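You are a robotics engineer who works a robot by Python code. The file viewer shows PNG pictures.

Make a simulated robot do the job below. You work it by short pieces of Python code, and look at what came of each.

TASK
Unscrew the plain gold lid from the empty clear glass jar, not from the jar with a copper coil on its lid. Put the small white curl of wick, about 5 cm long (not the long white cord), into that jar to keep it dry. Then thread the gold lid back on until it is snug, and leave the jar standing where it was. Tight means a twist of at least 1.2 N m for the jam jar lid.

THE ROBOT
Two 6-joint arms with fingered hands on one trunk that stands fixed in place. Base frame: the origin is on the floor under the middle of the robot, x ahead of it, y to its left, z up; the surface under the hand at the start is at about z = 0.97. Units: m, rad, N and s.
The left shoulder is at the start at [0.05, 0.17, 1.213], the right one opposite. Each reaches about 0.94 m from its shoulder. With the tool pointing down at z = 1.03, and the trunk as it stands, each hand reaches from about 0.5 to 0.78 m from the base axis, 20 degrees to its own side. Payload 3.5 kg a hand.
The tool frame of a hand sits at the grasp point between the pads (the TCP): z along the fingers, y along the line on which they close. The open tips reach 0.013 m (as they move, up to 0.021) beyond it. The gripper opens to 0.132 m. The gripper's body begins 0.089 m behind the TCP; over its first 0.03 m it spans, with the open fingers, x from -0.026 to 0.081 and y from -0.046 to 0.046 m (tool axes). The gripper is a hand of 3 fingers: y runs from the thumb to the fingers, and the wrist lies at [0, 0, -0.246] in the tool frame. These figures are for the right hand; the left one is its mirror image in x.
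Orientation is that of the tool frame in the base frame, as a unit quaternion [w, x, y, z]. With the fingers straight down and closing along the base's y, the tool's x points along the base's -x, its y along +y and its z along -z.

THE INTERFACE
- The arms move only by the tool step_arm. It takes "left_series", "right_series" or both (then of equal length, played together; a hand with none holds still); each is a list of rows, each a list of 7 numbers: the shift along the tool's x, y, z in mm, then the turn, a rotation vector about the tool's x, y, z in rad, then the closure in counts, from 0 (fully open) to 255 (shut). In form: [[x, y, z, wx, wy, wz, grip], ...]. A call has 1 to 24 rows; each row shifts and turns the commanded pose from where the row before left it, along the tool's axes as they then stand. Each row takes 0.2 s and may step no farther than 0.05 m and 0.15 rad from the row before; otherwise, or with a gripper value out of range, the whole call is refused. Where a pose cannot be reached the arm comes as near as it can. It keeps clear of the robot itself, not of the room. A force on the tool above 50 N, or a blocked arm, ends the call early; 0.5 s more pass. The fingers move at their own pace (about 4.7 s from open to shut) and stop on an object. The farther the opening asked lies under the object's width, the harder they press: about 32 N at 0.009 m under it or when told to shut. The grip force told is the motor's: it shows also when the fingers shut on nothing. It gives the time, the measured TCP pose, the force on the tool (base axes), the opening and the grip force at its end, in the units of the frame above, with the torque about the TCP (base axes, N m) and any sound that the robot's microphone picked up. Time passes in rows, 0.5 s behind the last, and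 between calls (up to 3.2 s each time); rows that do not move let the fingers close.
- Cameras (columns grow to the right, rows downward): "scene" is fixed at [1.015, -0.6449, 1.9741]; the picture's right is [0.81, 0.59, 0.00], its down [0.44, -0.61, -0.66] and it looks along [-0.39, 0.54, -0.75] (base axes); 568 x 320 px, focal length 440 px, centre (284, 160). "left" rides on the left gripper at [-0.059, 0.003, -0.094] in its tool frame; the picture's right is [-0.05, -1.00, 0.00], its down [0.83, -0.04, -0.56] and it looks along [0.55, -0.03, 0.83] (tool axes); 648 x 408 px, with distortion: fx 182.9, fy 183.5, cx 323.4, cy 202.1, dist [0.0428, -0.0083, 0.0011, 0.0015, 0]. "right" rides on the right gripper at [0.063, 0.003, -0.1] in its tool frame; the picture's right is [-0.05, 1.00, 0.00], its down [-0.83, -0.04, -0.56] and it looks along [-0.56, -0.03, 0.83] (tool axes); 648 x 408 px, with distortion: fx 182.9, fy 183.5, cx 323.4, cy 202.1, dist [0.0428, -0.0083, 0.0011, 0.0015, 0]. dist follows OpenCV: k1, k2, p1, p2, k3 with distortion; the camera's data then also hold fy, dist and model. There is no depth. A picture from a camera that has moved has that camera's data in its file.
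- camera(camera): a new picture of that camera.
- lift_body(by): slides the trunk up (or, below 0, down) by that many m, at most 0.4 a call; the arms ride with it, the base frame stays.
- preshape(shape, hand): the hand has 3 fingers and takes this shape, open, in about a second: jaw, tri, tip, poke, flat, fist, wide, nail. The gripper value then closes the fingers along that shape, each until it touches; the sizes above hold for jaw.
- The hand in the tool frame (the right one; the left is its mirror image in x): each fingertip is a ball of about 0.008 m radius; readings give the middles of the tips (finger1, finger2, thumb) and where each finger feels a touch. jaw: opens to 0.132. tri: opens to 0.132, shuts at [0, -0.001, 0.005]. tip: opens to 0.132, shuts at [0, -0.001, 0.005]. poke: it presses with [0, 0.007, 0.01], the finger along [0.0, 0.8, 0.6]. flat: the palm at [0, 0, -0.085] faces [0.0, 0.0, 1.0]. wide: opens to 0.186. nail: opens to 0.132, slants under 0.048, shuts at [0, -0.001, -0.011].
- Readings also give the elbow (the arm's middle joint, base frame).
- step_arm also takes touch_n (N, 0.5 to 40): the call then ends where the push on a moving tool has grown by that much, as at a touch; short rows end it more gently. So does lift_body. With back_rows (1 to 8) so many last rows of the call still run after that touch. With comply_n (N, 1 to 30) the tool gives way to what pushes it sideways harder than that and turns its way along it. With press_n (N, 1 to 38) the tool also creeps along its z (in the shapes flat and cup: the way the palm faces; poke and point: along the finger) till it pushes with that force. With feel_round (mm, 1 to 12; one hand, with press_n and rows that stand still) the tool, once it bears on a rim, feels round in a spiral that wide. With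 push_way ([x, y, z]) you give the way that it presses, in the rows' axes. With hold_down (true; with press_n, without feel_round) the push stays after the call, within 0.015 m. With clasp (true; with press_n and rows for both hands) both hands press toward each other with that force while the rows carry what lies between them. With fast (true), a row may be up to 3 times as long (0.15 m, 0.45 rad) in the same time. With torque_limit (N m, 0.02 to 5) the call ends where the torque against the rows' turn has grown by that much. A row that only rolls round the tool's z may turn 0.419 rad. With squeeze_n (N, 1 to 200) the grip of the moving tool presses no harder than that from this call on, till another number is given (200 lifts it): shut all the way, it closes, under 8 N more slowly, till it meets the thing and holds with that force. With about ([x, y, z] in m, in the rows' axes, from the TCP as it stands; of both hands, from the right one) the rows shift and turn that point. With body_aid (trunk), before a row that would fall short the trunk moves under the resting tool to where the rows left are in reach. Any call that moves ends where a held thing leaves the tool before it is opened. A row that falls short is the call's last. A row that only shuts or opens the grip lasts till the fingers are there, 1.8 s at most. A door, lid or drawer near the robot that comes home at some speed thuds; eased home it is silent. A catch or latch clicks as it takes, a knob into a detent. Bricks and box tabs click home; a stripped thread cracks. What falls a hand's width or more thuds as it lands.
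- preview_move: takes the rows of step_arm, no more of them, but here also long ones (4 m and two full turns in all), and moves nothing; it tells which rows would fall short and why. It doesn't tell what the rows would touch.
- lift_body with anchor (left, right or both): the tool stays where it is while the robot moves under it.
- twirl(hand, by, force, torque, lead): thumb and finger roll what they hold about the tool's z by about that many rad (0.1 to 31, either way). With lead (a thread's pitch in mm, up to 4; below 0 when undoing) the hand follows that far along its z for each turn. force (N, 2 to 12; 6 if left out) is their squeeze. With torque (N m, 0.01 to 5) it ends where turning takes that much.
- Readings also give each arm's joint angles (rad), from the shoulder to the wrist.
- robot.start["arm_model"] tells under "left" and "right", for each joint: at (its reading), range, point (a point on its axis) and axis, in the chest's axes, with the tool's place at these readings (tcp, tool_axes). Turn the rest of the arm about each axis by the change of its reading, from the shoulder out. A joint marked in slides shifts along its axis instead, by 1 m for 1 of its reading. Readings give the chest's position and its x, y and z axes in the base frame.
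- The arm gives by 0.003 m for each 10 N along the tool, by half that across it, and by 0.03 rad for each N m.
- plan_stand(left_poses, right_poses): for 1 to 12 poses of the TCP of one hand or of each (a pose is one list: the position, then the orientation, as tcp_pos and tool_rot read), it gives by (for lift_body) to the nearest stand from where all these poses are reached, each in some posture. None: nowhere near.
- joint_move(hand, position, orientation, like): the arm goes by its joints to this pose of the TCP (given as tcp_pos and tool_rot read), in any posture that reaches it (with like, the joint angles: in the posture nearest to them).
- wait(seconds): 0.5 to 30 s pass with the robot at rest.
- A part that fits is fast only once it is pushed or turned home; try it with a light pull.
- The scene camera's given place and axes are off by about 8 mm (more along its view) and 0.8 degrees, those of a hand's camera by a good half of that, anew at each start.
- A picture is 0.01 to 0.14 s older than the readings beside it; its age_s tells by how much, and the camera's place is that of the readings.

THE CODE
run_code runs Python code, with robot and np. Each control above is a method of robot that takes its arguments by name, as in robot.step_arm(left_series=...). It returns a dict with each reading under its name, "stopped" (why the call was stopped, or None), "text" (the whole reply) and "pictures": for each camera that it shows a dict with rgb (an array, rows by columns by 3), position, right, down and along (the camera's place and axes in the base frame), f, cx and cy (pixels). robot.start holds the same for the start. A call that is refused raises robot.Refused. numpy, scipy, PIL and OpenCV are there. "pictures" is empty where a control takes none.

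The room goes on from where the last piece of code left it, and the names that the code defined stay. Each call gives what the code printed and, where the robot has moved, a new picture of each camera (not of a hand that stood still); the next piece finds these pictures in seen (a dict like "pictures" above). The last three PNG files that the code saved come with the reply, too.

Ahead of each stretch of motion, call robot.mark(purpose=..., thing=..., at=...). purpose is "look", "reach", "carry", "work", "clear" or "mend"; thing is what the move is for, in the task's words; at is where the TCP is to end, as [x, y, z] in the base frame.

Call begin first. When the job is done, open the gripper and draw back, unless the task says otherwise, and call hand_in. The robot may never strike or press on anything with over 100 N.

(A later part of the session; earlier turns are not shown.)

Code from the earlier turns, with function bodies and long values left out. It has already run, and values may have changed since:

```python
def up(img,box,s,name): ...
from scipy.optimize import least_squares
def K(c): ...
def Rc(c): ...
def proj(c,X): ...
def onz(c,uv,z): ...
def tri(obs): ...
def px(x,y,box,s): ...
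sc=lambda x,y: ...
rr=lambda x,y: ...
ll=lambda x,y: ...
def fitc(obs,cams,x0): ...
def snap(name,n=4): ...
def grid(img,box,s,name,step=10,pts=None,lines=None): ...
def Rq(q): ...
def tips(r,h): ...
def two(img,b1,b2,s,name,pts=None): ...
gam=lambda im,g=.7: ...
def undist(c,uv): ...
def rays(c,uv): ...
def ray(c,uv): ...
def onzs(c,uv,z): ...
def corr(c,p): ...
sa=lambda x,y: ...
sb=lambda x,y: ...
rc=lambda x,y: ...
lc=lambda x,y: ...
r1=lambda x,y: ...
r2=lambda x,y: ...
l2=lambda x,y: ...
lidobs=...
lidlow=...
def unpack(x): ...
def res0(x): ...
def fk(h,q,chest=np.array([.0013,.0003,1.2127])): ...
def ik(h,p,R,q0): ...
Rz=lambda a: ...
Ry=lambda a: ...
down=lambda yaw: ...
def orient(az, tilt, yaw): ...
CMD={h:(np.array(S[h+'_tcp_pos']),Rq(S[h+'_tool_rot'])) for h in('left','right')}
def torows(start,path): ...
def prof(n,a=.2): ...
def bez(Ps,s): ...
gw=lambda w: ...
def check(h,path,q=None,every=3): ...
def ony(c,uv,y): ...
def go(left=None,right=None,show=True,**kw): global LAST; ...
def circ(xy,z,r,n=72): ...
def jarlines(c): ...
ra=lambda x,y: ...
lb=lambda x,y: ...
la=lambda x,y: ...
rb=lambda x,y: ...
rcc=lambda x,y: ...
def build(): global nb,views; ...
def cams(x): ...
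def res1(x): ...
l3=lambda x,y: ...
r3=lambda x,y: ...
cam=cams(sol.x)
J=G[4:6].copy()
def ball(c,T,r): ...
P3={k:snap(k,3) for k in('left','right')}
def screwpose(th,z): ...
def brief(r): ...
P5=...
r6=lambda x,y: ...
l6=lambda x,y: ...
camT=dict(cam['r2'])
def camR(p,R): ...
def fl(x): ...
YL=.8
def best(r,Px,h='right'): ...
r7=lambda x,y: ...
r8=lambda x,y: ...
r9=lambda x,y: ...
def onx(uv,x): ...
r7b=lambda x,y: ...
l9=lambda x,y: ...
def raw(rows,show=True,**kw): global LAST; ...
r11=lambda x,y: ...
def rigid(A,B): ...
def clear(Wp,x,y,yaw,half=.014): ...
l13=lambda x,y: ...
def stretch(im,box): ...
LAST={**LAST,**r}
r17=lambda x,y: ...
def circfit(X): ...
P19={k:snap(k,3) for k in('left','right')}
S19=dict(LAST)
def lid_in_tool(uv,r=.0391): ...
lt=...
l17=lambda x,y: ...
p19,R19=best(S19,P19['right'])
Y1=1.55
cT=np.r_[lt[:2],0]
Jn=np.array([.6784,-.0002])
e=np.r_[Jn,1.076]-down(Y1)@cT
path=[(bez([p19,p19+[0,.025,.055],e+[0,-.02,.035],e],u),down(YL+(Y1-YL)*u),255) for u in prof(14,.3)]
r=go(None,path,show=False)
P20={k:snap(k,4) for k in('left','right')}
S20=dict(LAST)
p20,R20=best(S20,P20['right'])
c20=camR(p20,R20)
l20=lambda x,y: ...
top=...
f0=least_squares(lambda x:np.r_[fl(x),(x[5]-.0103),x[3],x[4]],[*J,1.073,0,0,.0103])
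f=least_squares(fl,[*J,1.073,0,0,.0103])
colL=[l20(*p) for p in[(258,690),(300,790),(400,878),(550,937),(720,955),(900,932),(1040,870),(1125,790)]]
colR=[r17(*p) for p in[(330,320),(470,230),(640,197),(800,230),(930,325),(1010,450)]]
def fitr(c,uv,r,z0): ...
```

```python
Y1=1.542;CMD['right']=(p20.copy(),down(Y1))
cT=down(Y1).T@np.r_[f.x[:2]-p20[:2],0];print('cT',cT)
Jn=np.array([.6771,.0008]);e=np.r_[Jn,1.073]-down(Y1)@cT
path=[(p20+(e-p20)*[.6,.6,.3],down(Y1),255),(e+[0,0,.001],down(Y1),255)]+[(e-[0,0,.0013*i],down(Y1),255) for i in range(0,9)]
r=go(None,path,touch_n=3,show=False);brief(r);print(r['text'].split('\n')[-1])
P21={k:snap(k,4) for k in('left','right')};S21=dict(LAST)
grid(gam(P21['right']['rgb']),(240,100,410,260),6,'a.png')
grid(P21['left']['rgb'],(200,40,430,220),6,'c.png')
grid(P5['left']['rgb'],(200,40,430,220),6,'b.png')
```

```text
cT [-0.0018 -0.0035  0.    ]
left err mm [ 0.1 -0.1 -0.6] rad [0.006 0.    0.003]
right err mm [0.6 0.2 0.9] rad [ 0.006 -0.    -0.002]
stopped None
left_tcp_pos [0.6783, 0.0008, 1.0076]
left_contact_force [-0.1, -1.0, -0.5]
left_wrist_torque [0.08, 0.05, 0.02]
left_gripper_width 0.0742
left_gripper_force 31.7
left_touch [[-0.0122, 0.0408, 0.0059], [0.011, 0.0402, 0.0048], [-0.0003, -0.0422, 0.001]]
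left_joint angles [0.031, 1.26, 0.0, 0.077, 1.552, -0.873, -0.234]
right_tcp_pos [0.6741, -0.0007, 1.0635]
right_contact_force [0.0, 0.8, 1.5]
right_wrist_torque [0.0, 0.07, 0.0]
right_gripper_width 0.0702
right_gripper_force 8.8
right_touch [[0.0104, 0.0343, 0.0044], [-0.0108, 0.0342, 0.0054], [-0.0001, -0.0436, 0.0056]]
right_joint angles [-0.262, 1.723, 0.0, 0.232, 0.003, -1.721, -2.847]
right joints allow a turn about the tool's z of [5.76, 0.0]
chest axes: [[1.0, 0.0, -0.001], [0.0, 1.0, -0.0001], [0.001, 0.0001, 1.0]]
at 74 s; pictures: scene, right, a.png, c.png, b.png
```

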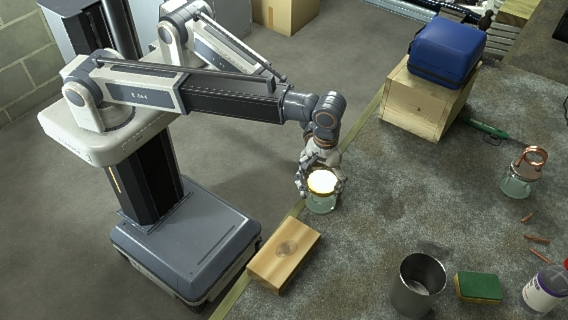

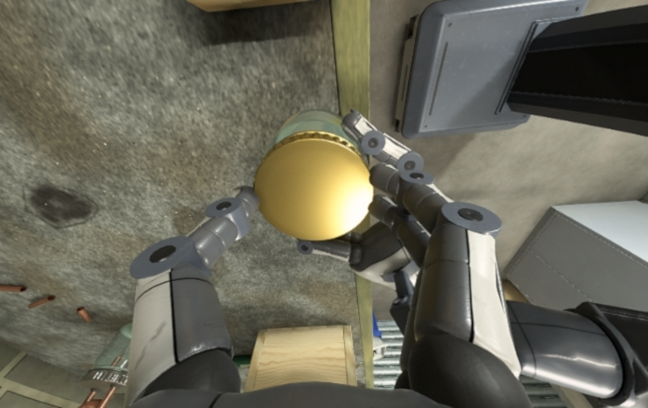

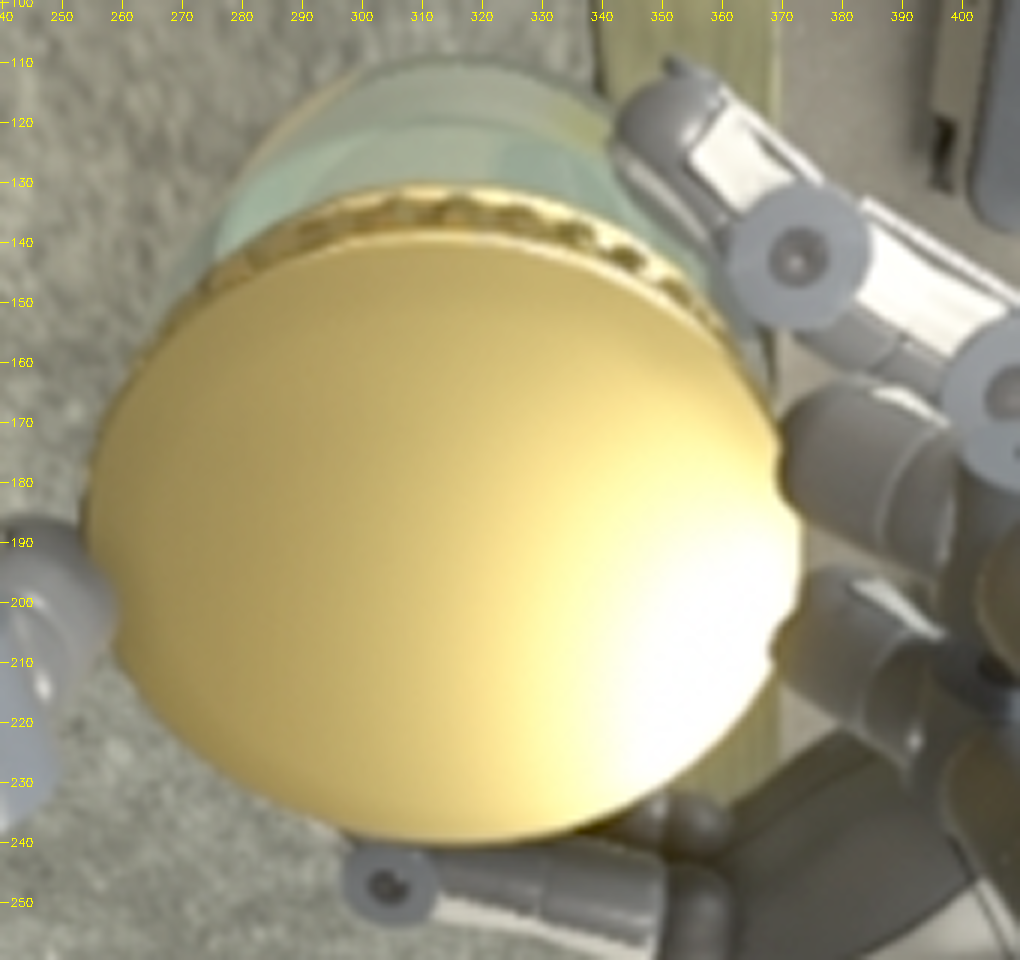

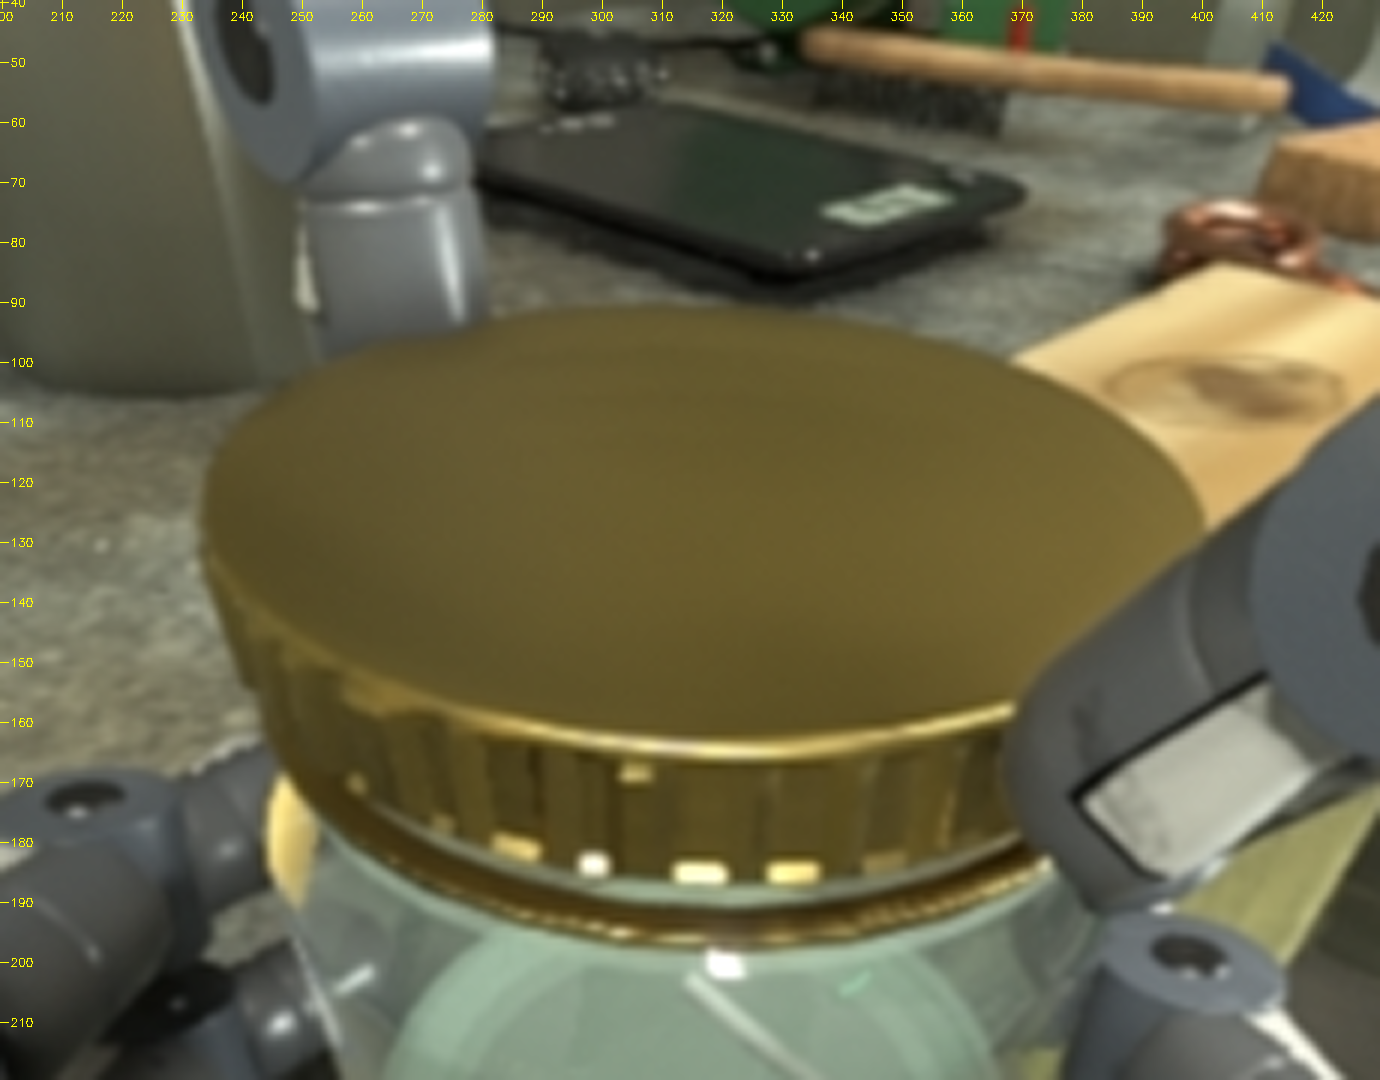

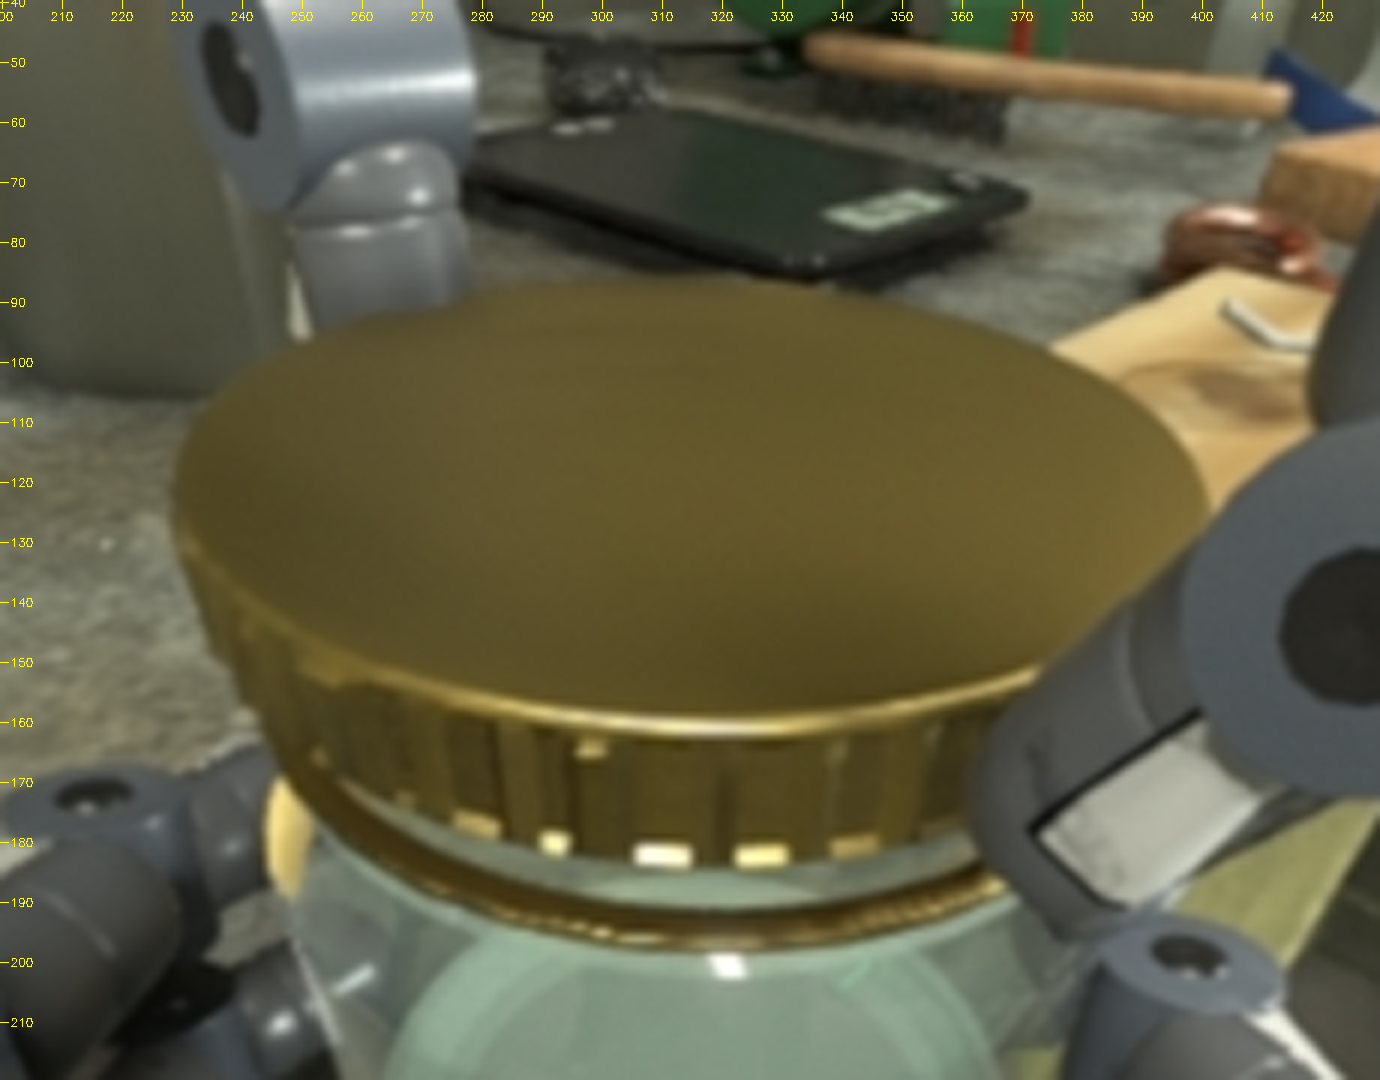

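```python
robot.mark(purpose='work',thing='screw the gold lid back on',at=[*map(float,Jn),1.061])
p,R=CMD['right'];cT=np.array([-.0016,-.0036,0]);AX=p+R@cT
ths=np.cumsum([.1,.18]+[.24]*22)
def sp(t):
    R=down(Y1-t);return (AX-R@cT-[0,0,min(.0016,.00035*t)],R,255)
r=go(None,[sp(t) for t in ths],torque_limit=.25)
P22={k:snap(k,4) for k in('left','right')};S22=dict(LAST)
grid(gam(P22['right']['rgb']),(240,100,410,260),8,'a.png')
grid(P22['left']['rgb'],(200,40,430,220),6,'c.png')
```

```text
time: 76.3
left_tcp_pos: [0.6806, 0.0004, 1.0081]
left_tool_rot: [0.569, 0.329, 0.706, -0.264]
left_contact_force: [2.2, -1.8, -0.2]
left_wrist_torque: [0.02, 0.04, 0.26]
left_gripper_width: 0.0746
left_gripper_force: 32.0
left_shape: jaw
left_fingertips: [[-0.012, 0.0469, 0.0041], [0.012, 0.0446, 0.0053], [0.0002, -0.0471, 0.004]]
left_touch: [[-0.0121, 0.0412, 0.0056], [0.0109, 0.0405, 0.005], [0.0001, -0.0423, 0.0007]]
left_joint angles: [0.03, 1.262, 0.0, 0.079, 1.546, -0.873, -0.227]
left_elbow: [0.4299, 0.1812, 1.0927]
right_tcp_pos: [0.6746, 0.0034, 1.0624]
right_tool_rot: [-0.002, 0.042, 0.999, 0.001]
right_contact_force: [-3.1, 1.8, 2.4]
right_wrist_torque: [0.0, 0.01, -0.23]
right_gripper_width: 0.0702
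right_gripper_force: 9.6
right_shape: jaw
right_fingertips: [[0.0124, 0.0383, 0.005], [-0.0127, 0.0404, 0.0052], [0.0, -0.0495, 0.0045]]
right_touch: [[0.0087, 0.0332, 0.0043], [-0.0105, 0.0362, 0.0045], [-0.0013, -0.0426, 0.005]]
right_joint angles: [-0.271, 1.721, 0.0, 0.236, 0.003, -1.723, -1.215]
right_elbow: [0.5783, -0.0245, 1.296]
right joints allow a turn about the tool's z of: [4.189, -1.745]
trunk travel left (down, up): [-0.698, 0.012]
chest position: [0.001, 0.0004, 1.2127]
chest axes: [[1.0, 0.0, -0.0008], [0.0, 1.0, -0.0001], [0.0008, 0.0001, 1.0]]
stopped in row 10 (right hand): the torque grew by the amount asked; the commanded pose is now the measured one
left err mm [ 2.4 -0.5 -0.1] rad [0.005 0.002 0.002]
right err mm [0. 0. 0.] rad [0. 0. 0.]
at 76 s; pictures: scene, right, a.png, c.png
```

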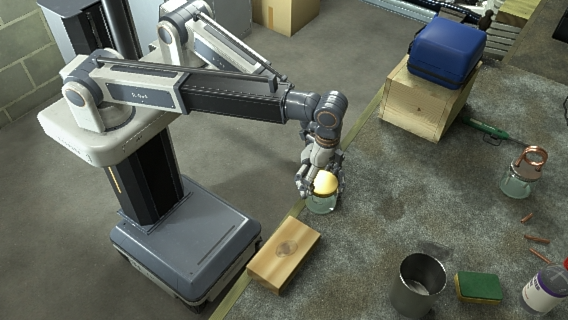

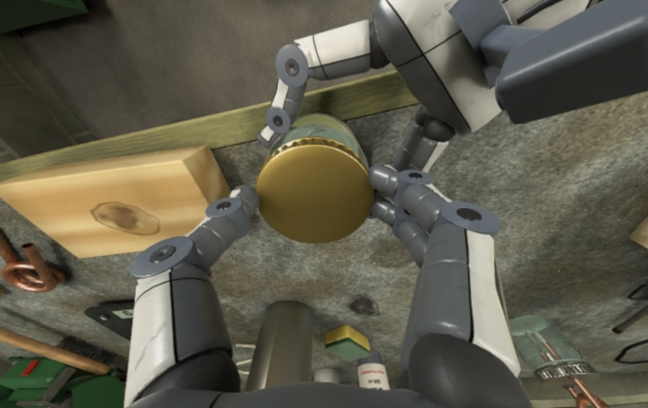

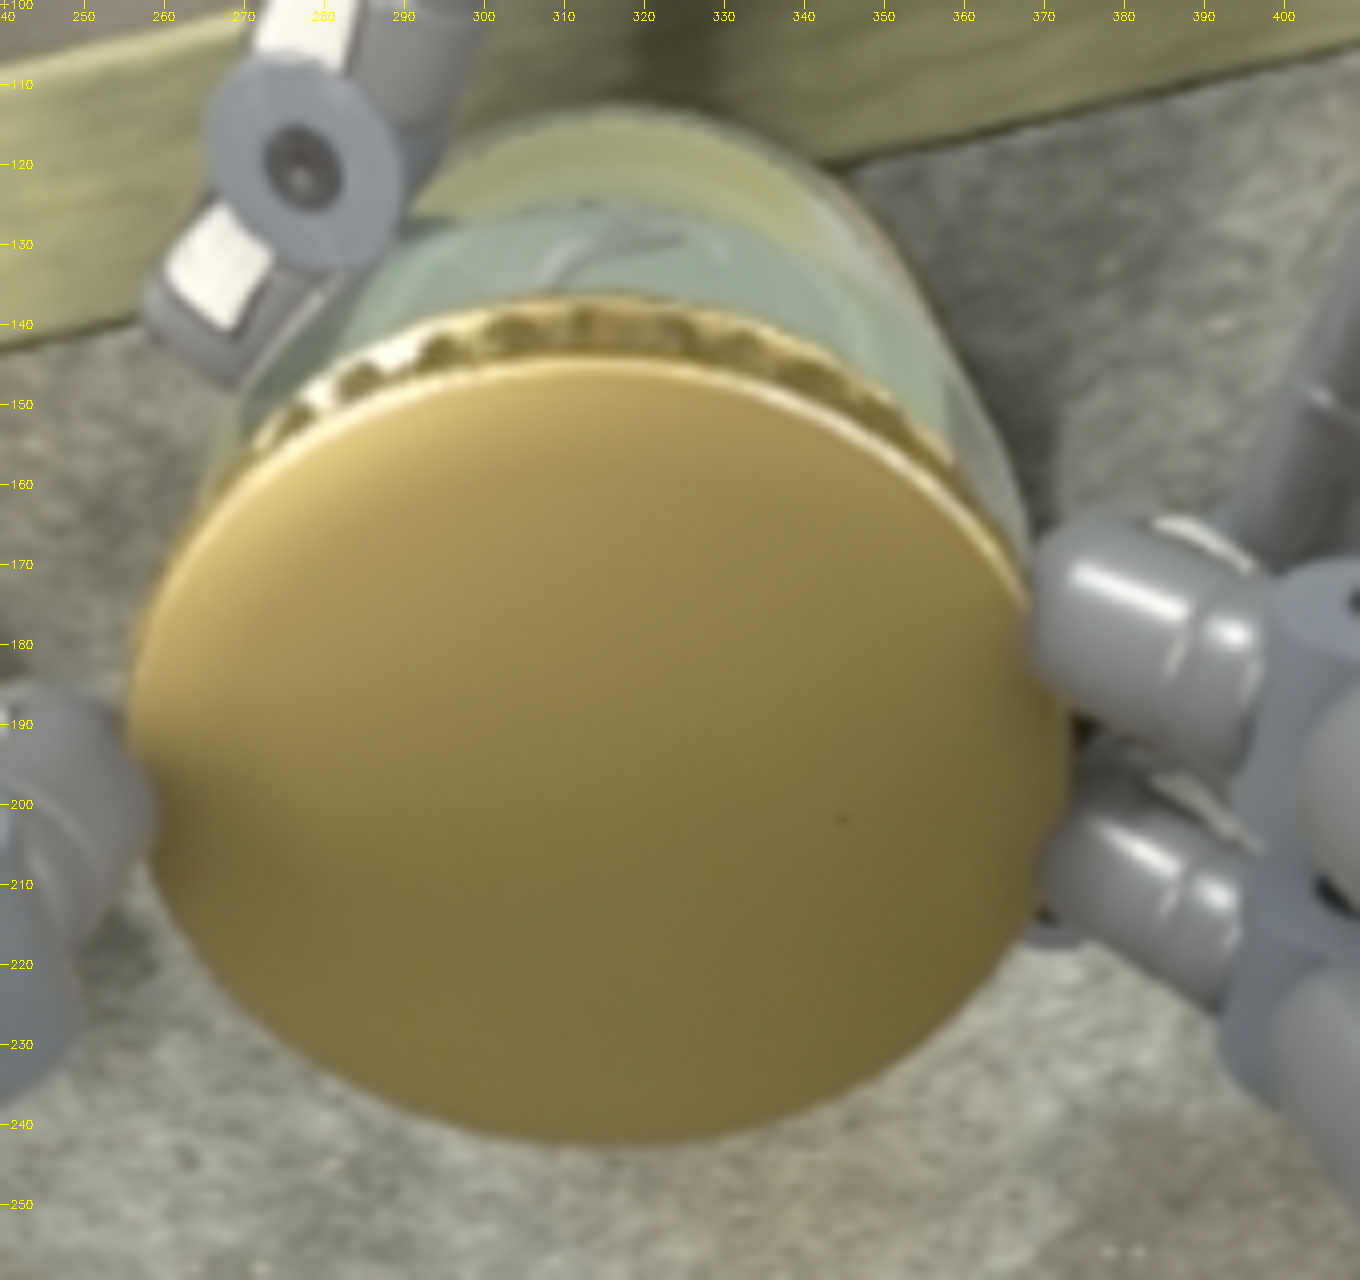

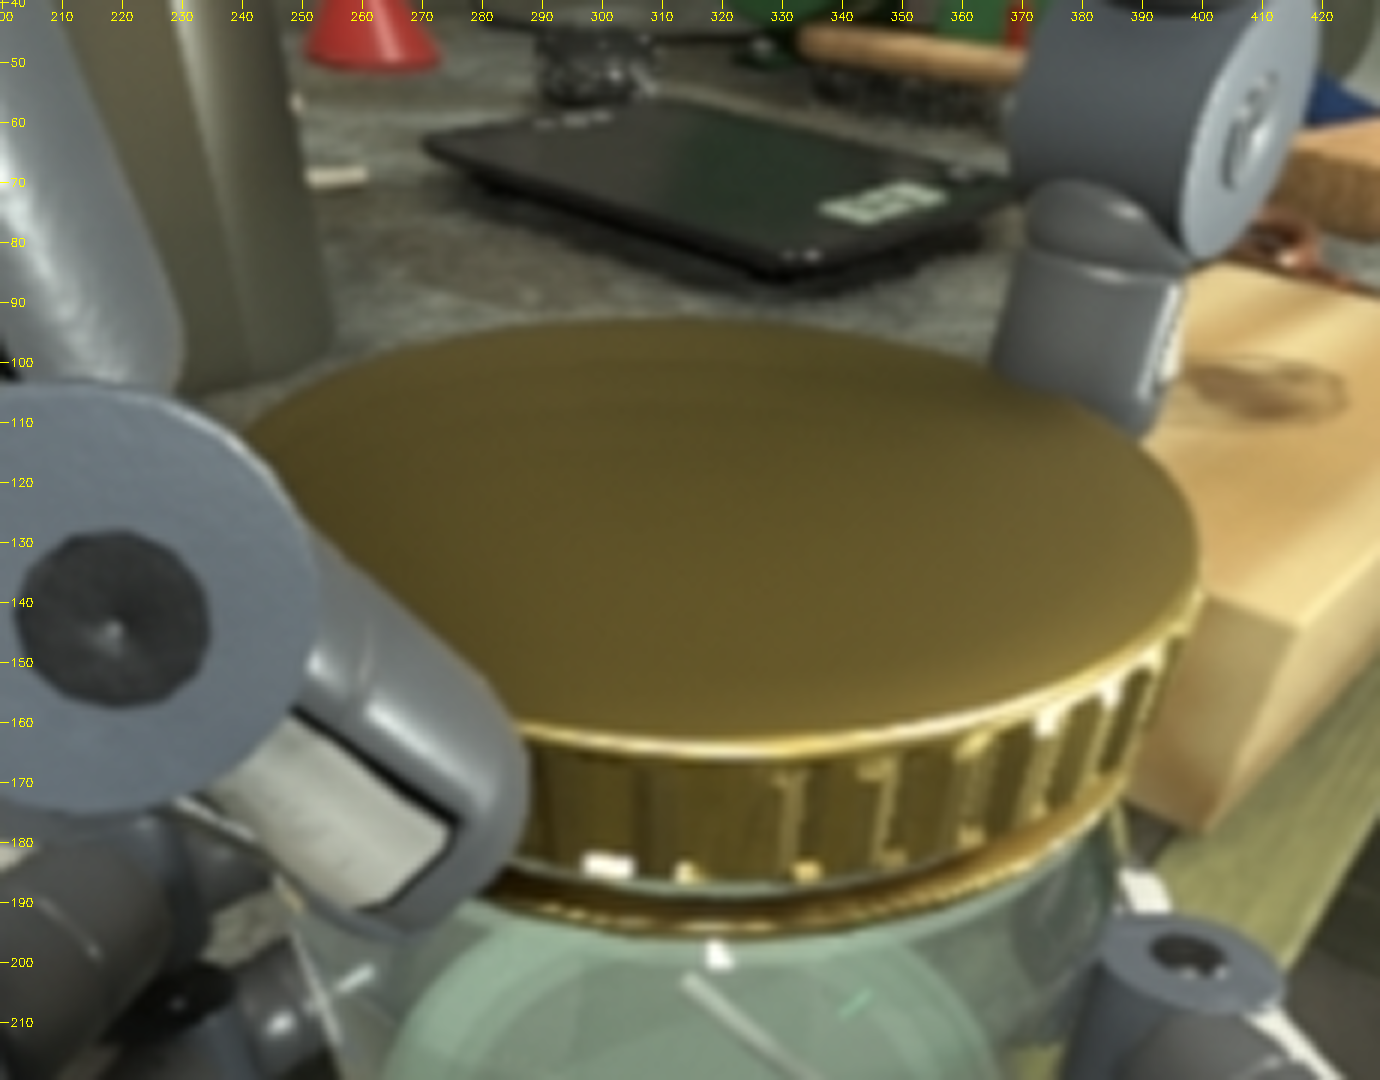

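```python
p22,R22=best(S22,P22['right']);Y2=float(np.arctan2(-R22[0,1],R22[1,1]));print(Y2)
lt=lid_in_tool([r17(*q) for q in[(124,720),(210,975),(380,1100),(620,1150),(830,1108),(980,1000),(1074,760),(960,510),(600,355),(260,465)]]);print('lid in tool',lt,'world',p22+R22@lt)
CMD['right']=(p22.copy(),R22);g=round(gw(.088))
Jn=np.array([.6779,.0003]);e=np.r_[Jn,1.0585]
path=[(p22,R22,g)]+[(p22+(e-p22)*u,down(Y2),g) for u in(.3,.7,1)]
r=go(None,path,show=False);brief(r)
P23={k:snap(k,4) for k in('left','right')};S23=dict(LAST)
grid(gam(P23['right']['rgb']),(240,100,410,260),8,'a.png')
grid(P23['left']['rgb'],(200,40,430,220),6,'c.png')
grid(P3['left']['rgb'],(200,40,430,220),6,'b.png')
```

```text
tcp/cam/fk [0.6746 0.0034 1.0624] [0.6752 0.0037 1.0636] [0.6749 0.0049 1.0638]
-0.0840383310264589
lid in tool [-0.0053 -0.0036  0.0031] world [0.6799 0.     1.0602]
left err mm [ 1.9 -0.2 -0.3] rad [ 0.005  0.001 -0.007]
right err mm [ 1.  -1.2 -1.5] rad [0.002 0.004 0.01 ]
stopped None
left_tcp_pos [0.6801, 0.0007, 1.0079]
left_contact_force [-0.2, -0.4, 0.3]
left_wrist_torque [0.02, -0.01, 0.0]
left_gripper_width 0.0745
left_gripper_force 31.6
left_touch [[-0.0118, 0.0413, 0.0054], [0.0109, 0.0399, 0.0049], [-0.0003, -0.0423, 0.0015]]
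left_joint angles [0.033, 1.262, 0.0, 0.079, 1.546, -0.881, -0.23]
right_tcp_pos [0.6789, -0.0009, 1.057]
right_contact_force [1.0, 0.2, 0.0]
right_wrist_torque [0.0, 0.0, -0.01]
right_gripper_width 0.0882
right_gripper_force 0.0
right_joint angles [-0.264, 1.712, 0.0, 0.237, 0.003, -1.712, -1.232]
right joints allow a turn about the tool's z of [4.189, -1.745]
at 78 s; pictures: scene, right, a.png, c.png, b.png
```

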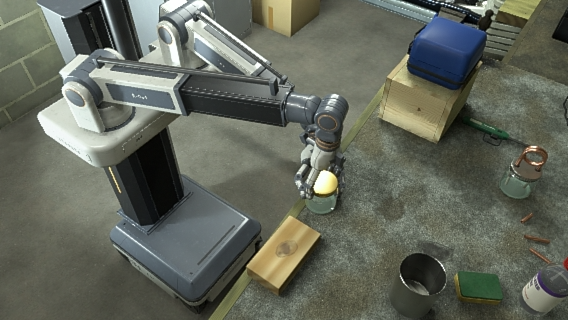

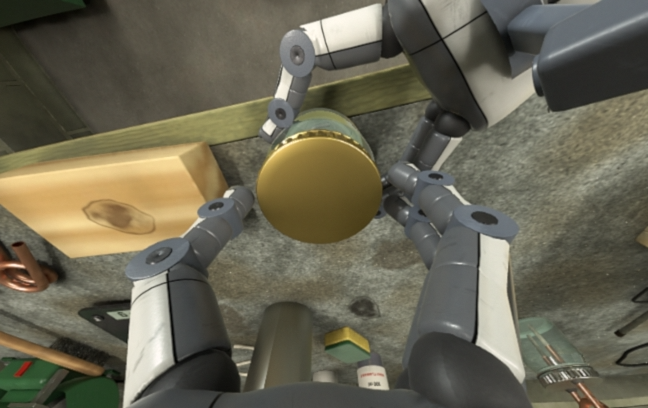

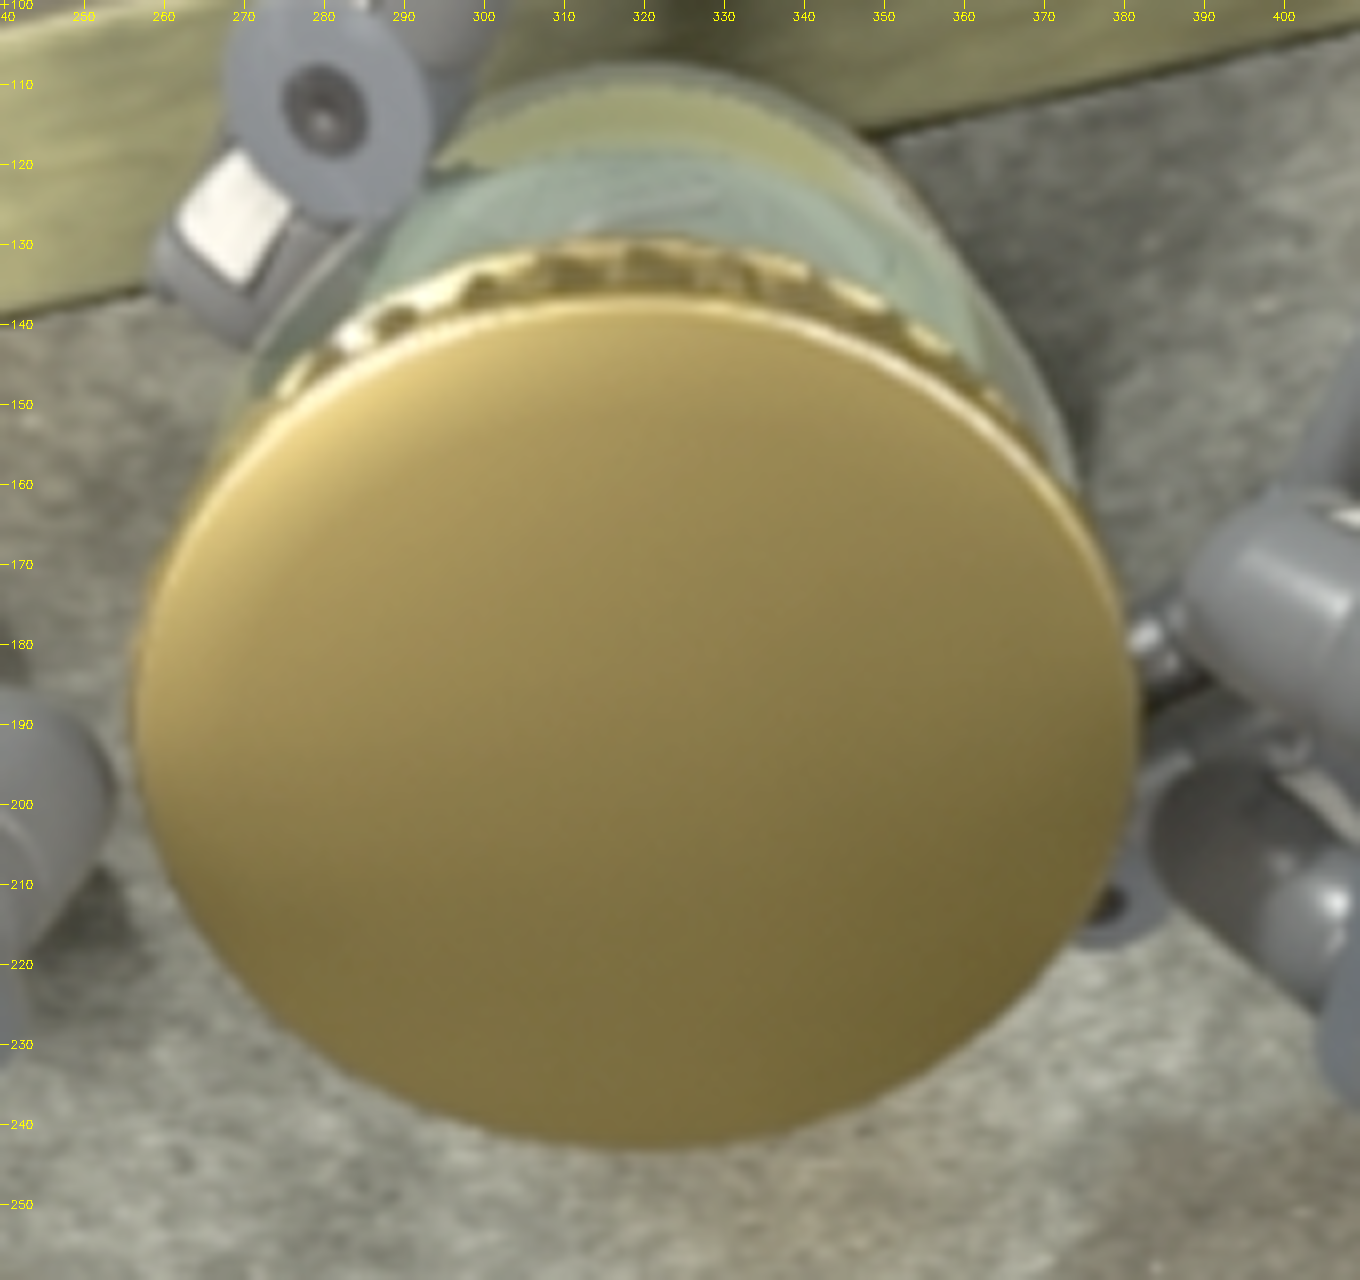

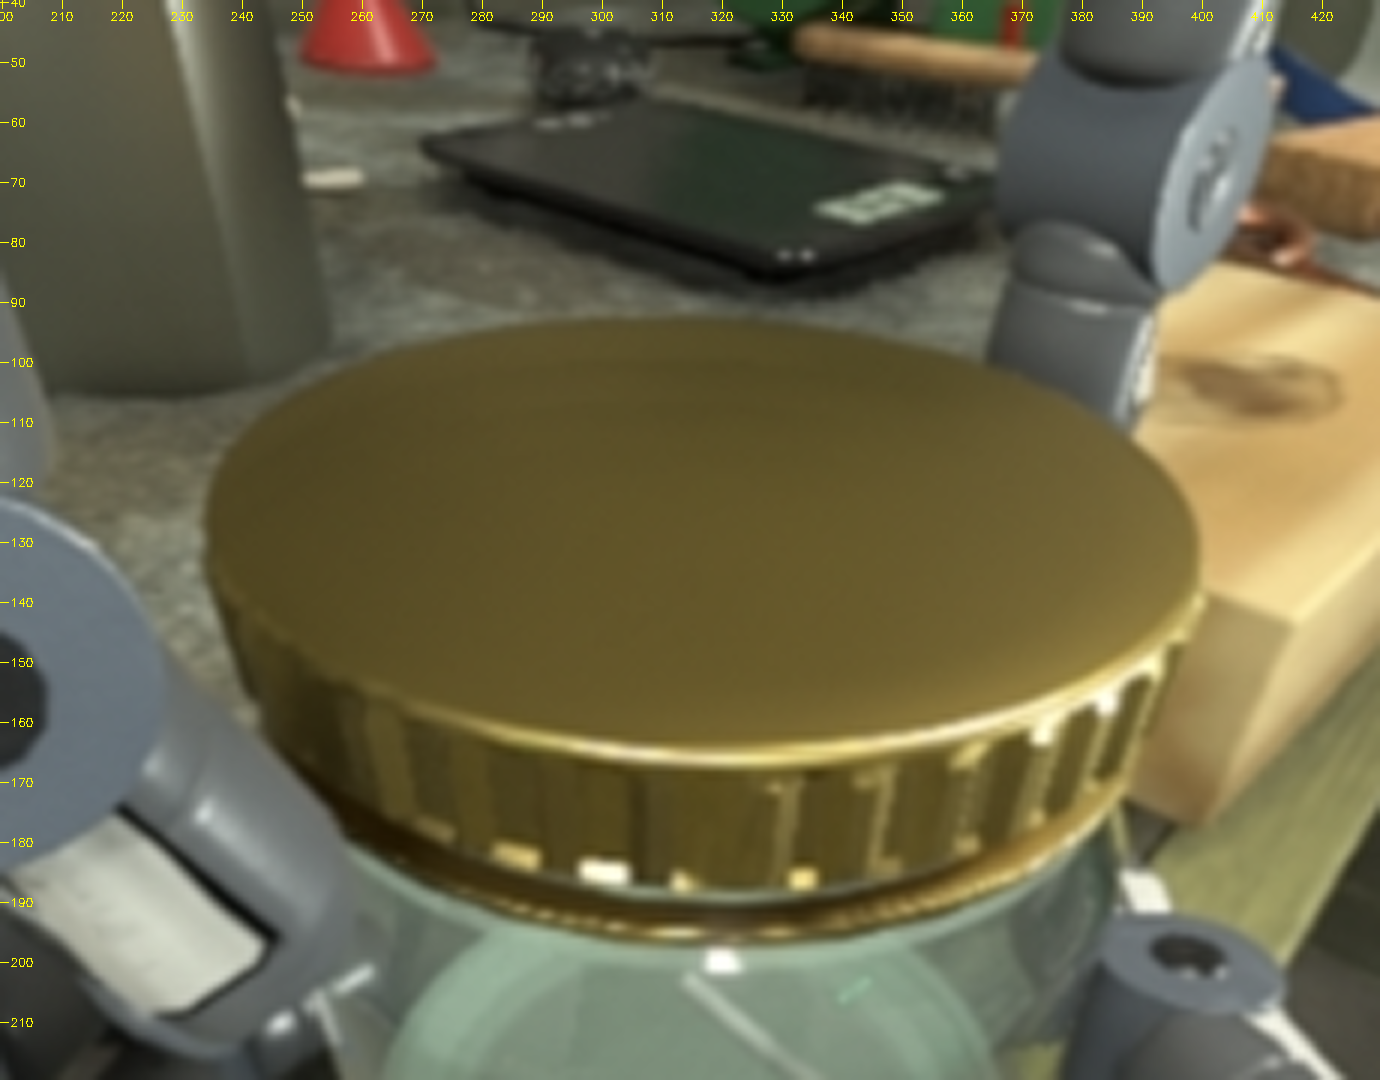

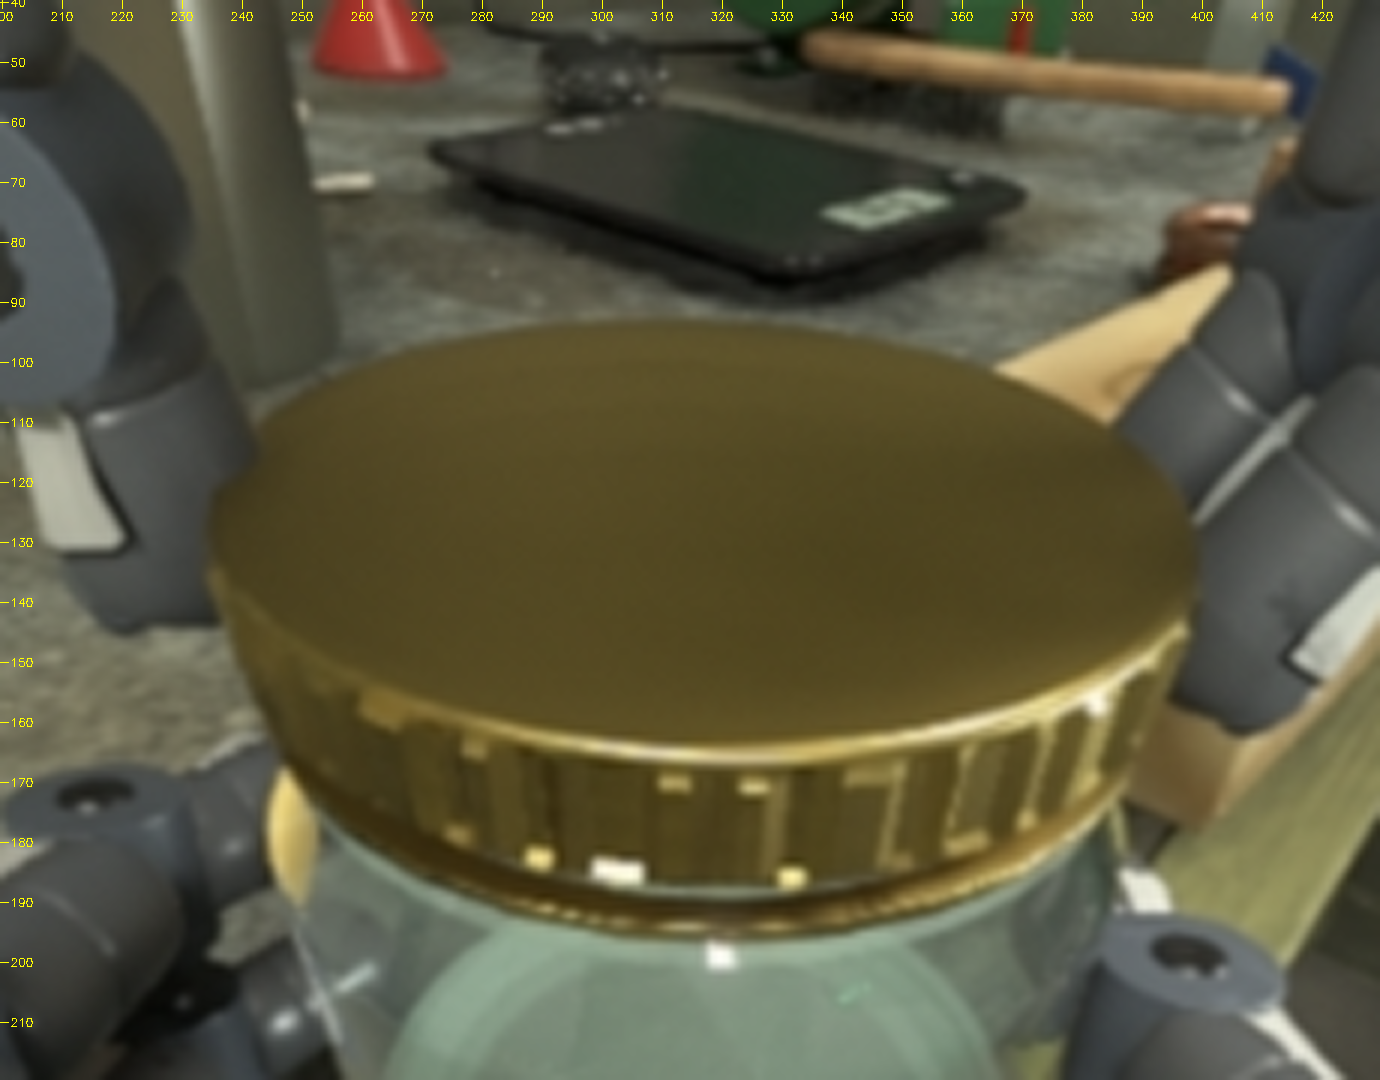

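```python
r=raw([[0]*6+[255]]*2,squeeze_n=200)
r=raw([[0,0,0,0,0,.02,255]]*24,torque_limit=1.35);print('left torque',r['left_wrist_torque'],r['left_tool_rot'],r['left_touch'])
P24={k:snap(k,3) for k in('left','right')};S24=dict(LAST)
grid(gam(P24['right']['rgb']),(240,100,410,260),6,'a.png')
grid(P24['left']['rgb'],(200,70,430,280),5,'c.png')
```

```text
time: 79.8
right_tcp_pos: [0.6786, -0.0009, 1.0571]
right_tool_rot: [-0.002, 0.037, 0.999, 0.001]
right_contact_force: [-1.1, 0.4, -0.5]
right_mean force: [-0.13, 0.29, 0.05]
right_wrist_torque: [0.03, -0.02, 0.0]
right_gripper_width: 0.0702
right_gripper_force: 32.0
right_shape: jaw
right_fingertips: [[0.0112, 0.0431, 0.0059], [-0.0116, 0.0434, 0.0049], [-0.0011, -0.045, 0.0042]]
right_touch: [[0.0099, 0.0381, 0.0052], [-0.0103, 0.0387, 0.0054], [-0.0001, -0.0387, 0.0048]]
right_joint angles: [-0.264, 1.712, 0.0, 0.237, 0.002, -1.712, -1.232]
right_elbow: [0.5821, -0.0257, 1.292]
right joints allow a turn about the tool's z of: [4.189, -1.745]
time: 86.1
right_tcp_pos: [0.6781, 0.0004, 1.0579]
right_tool_rot: [0.002, 0.256, 0.967, 0.0]
right_contact_force: [-3.2, 1.2, 0.3]
right_wrist_torque: [0.09, -0.02, 1.31]
right_gripper_width: 0.0702
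right_gripper_force: 32.2
right_shape: jaw
right_fingertips: [[0.0129, 0.042, 0.0046], [-0.0116, 0.0434, 0.0049], [-0.0011, -0.045, 0.0042]]
right_touch: [[0.0091, 0.0382, 0.0054], [-0.0111, 0.0385, 0.0046], [0.0001, -0.0396, 0.0041]]
right_joint angles: [-0.265, 1.712, 0.0, 0.236, 0.0, -1.707, -0.789]
right_elbow: [0.5817, -0.025, 1.2923]
right joints allow a turn about the tool's z of: [3.665, -2.269]
left torque [-0.06, 0.07, -1.27] [0.563, 0.344, 0.698, -0.279] [[-0.0112, 0.0411, 0.0052], [0.0107, 0.0413, 0.004], [-0.0004, -0.0408, 0.0034]]
at 86 s; pictures: scene, right, a.png, c.png
```

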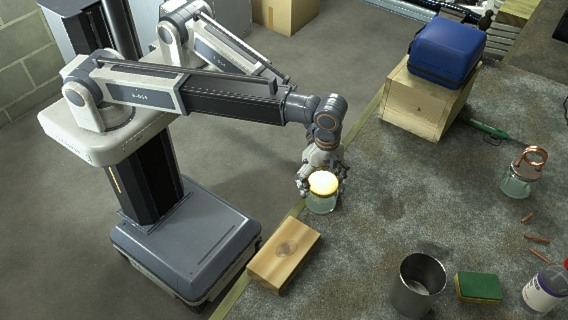

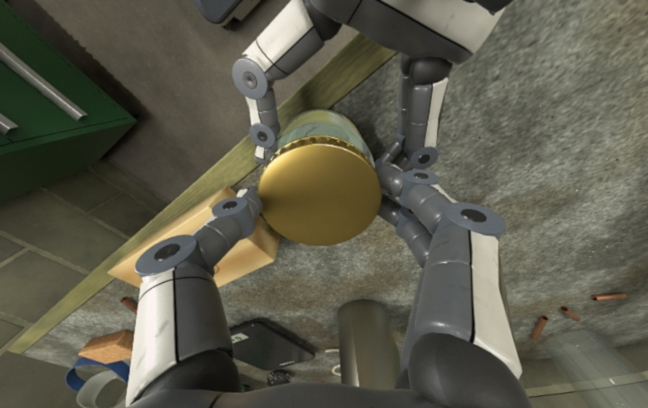

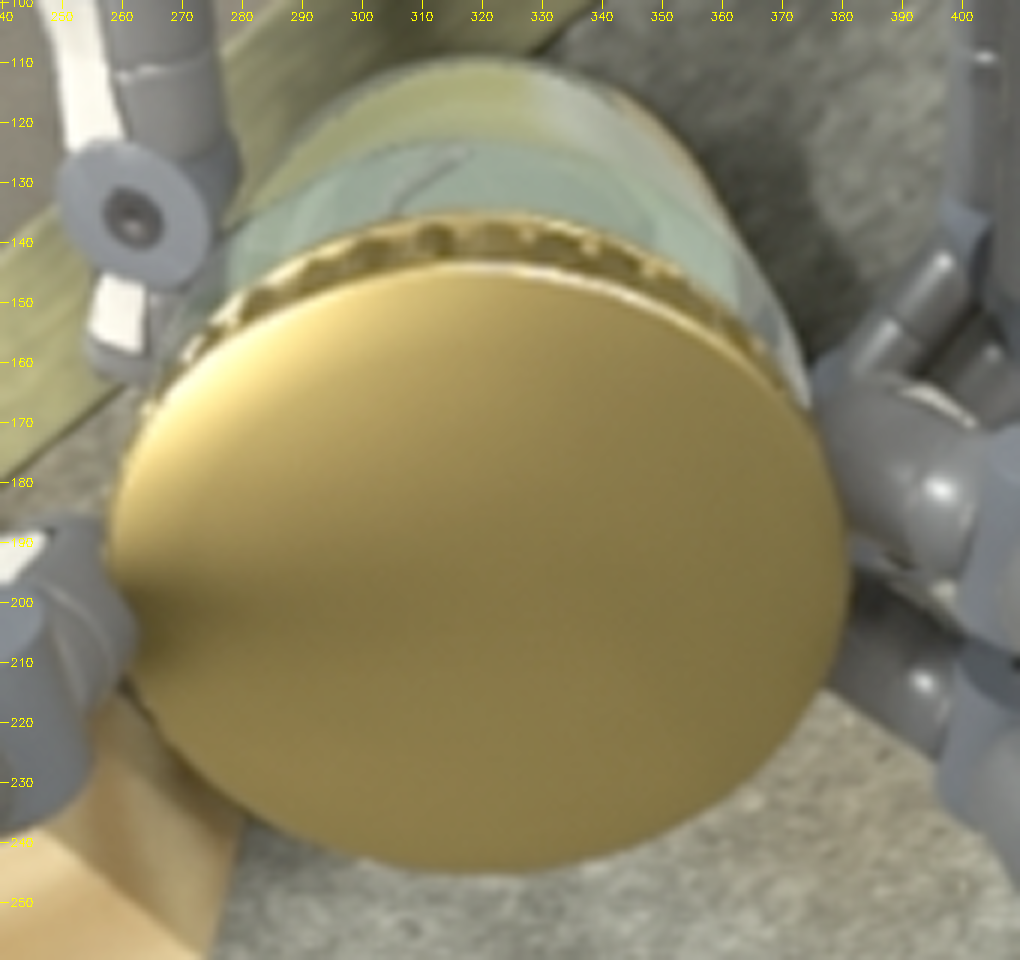

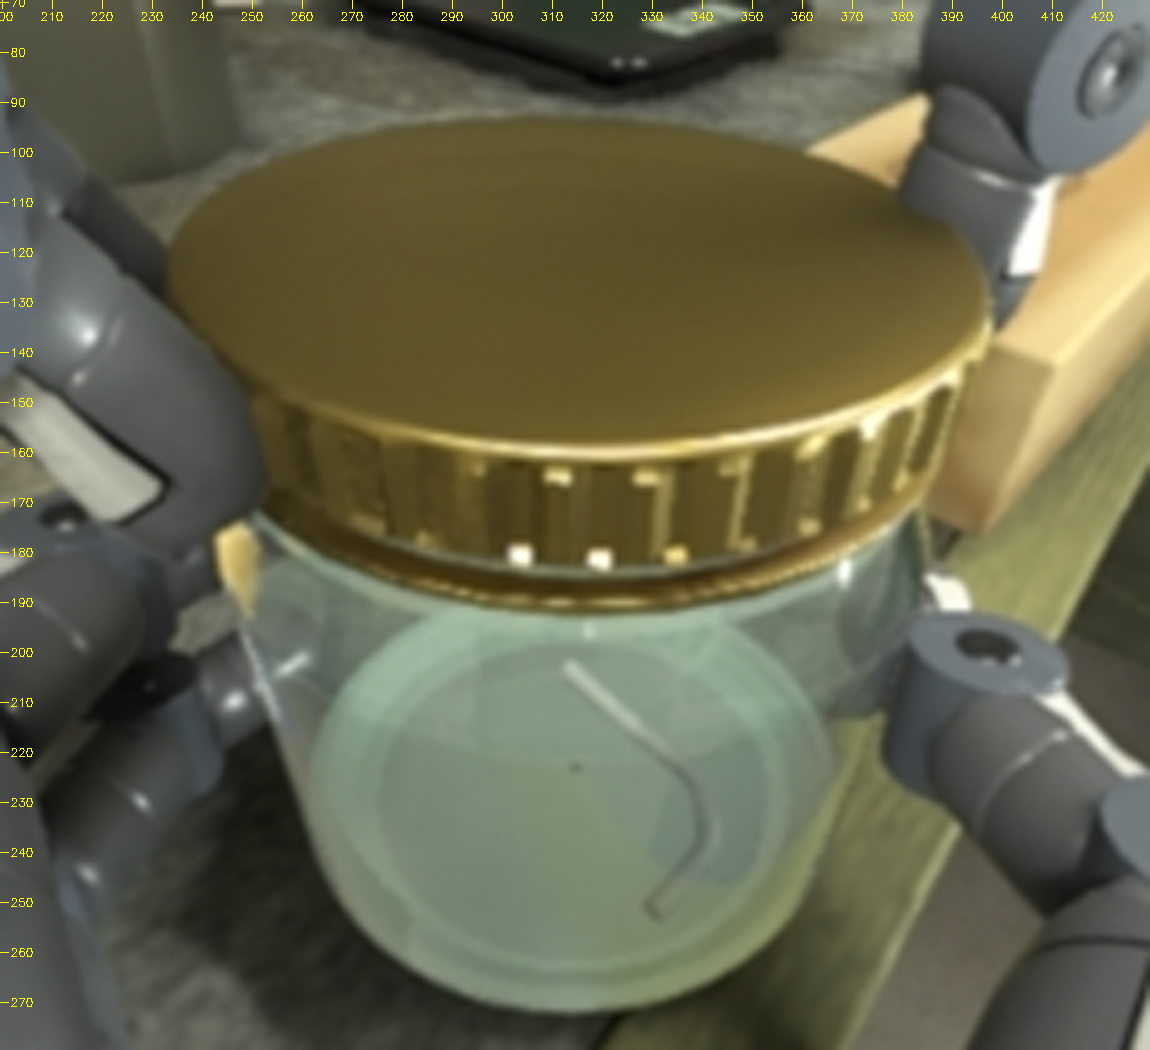

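```python
r=raw([[.3,0,0,0,0,.014,255]]*5,torque_limit=.35);print('left torque',r['left_wrist_torque'],r['left_tool_rot'],r['left_touch'])
P25={k:snap(k,3) for k in('left','right')};S25=dict(LAST)
grid(gam(P25['right']['rgb']),(240,100,410,260),6,'a.png')
grid(P25['left']['rgb'],(200,70,430,280),5,'c.png')
```

```text
time: 87.2
right_tcp_pos: [0.6769, 0.0015, 1.0589]
right_tool_rot: [0.0, 0.289, 0.957, 0.001]
right_contact_force: [-2.1, 1.3, 0.4]
right_wrist_torque: [0.07, 0.03, 1.4]
right_gripper_width: 0.0708
right_gripper_force: 32.0
right_shape: jaw
right_fingertips: [[0.0129, 0.042, 0.0046], [-0.0122, 0.0449, 0.0049], [-0.0011, -0.045, 0.0042]]
right_touch: [[0.0088, 0.0369, 0.0049], [-0.0098, 0.0401, 0.0052], [0.0014, -0.0391, 0.0043]]
right_joint angles: [-0.265, 1.714, 0.0, 0.236, 0.003, -1.71, -0.719]
right_elbow: [0.5817, -0.025, 1.2923]
right joints allow a turn about the tool's z of: [3.665, -2.269]
left torque [-0.04, 0.07, -1.37] [0.563, 0.344, 0.698, -0.279] [[-0.0118, 0.0416, 0.0048], [0.0111, 0.0416, 0.0055], [0.0001, -0.0414, 0.0027]]
at 87 s; pictures: scene, right, a.png, c.png
```

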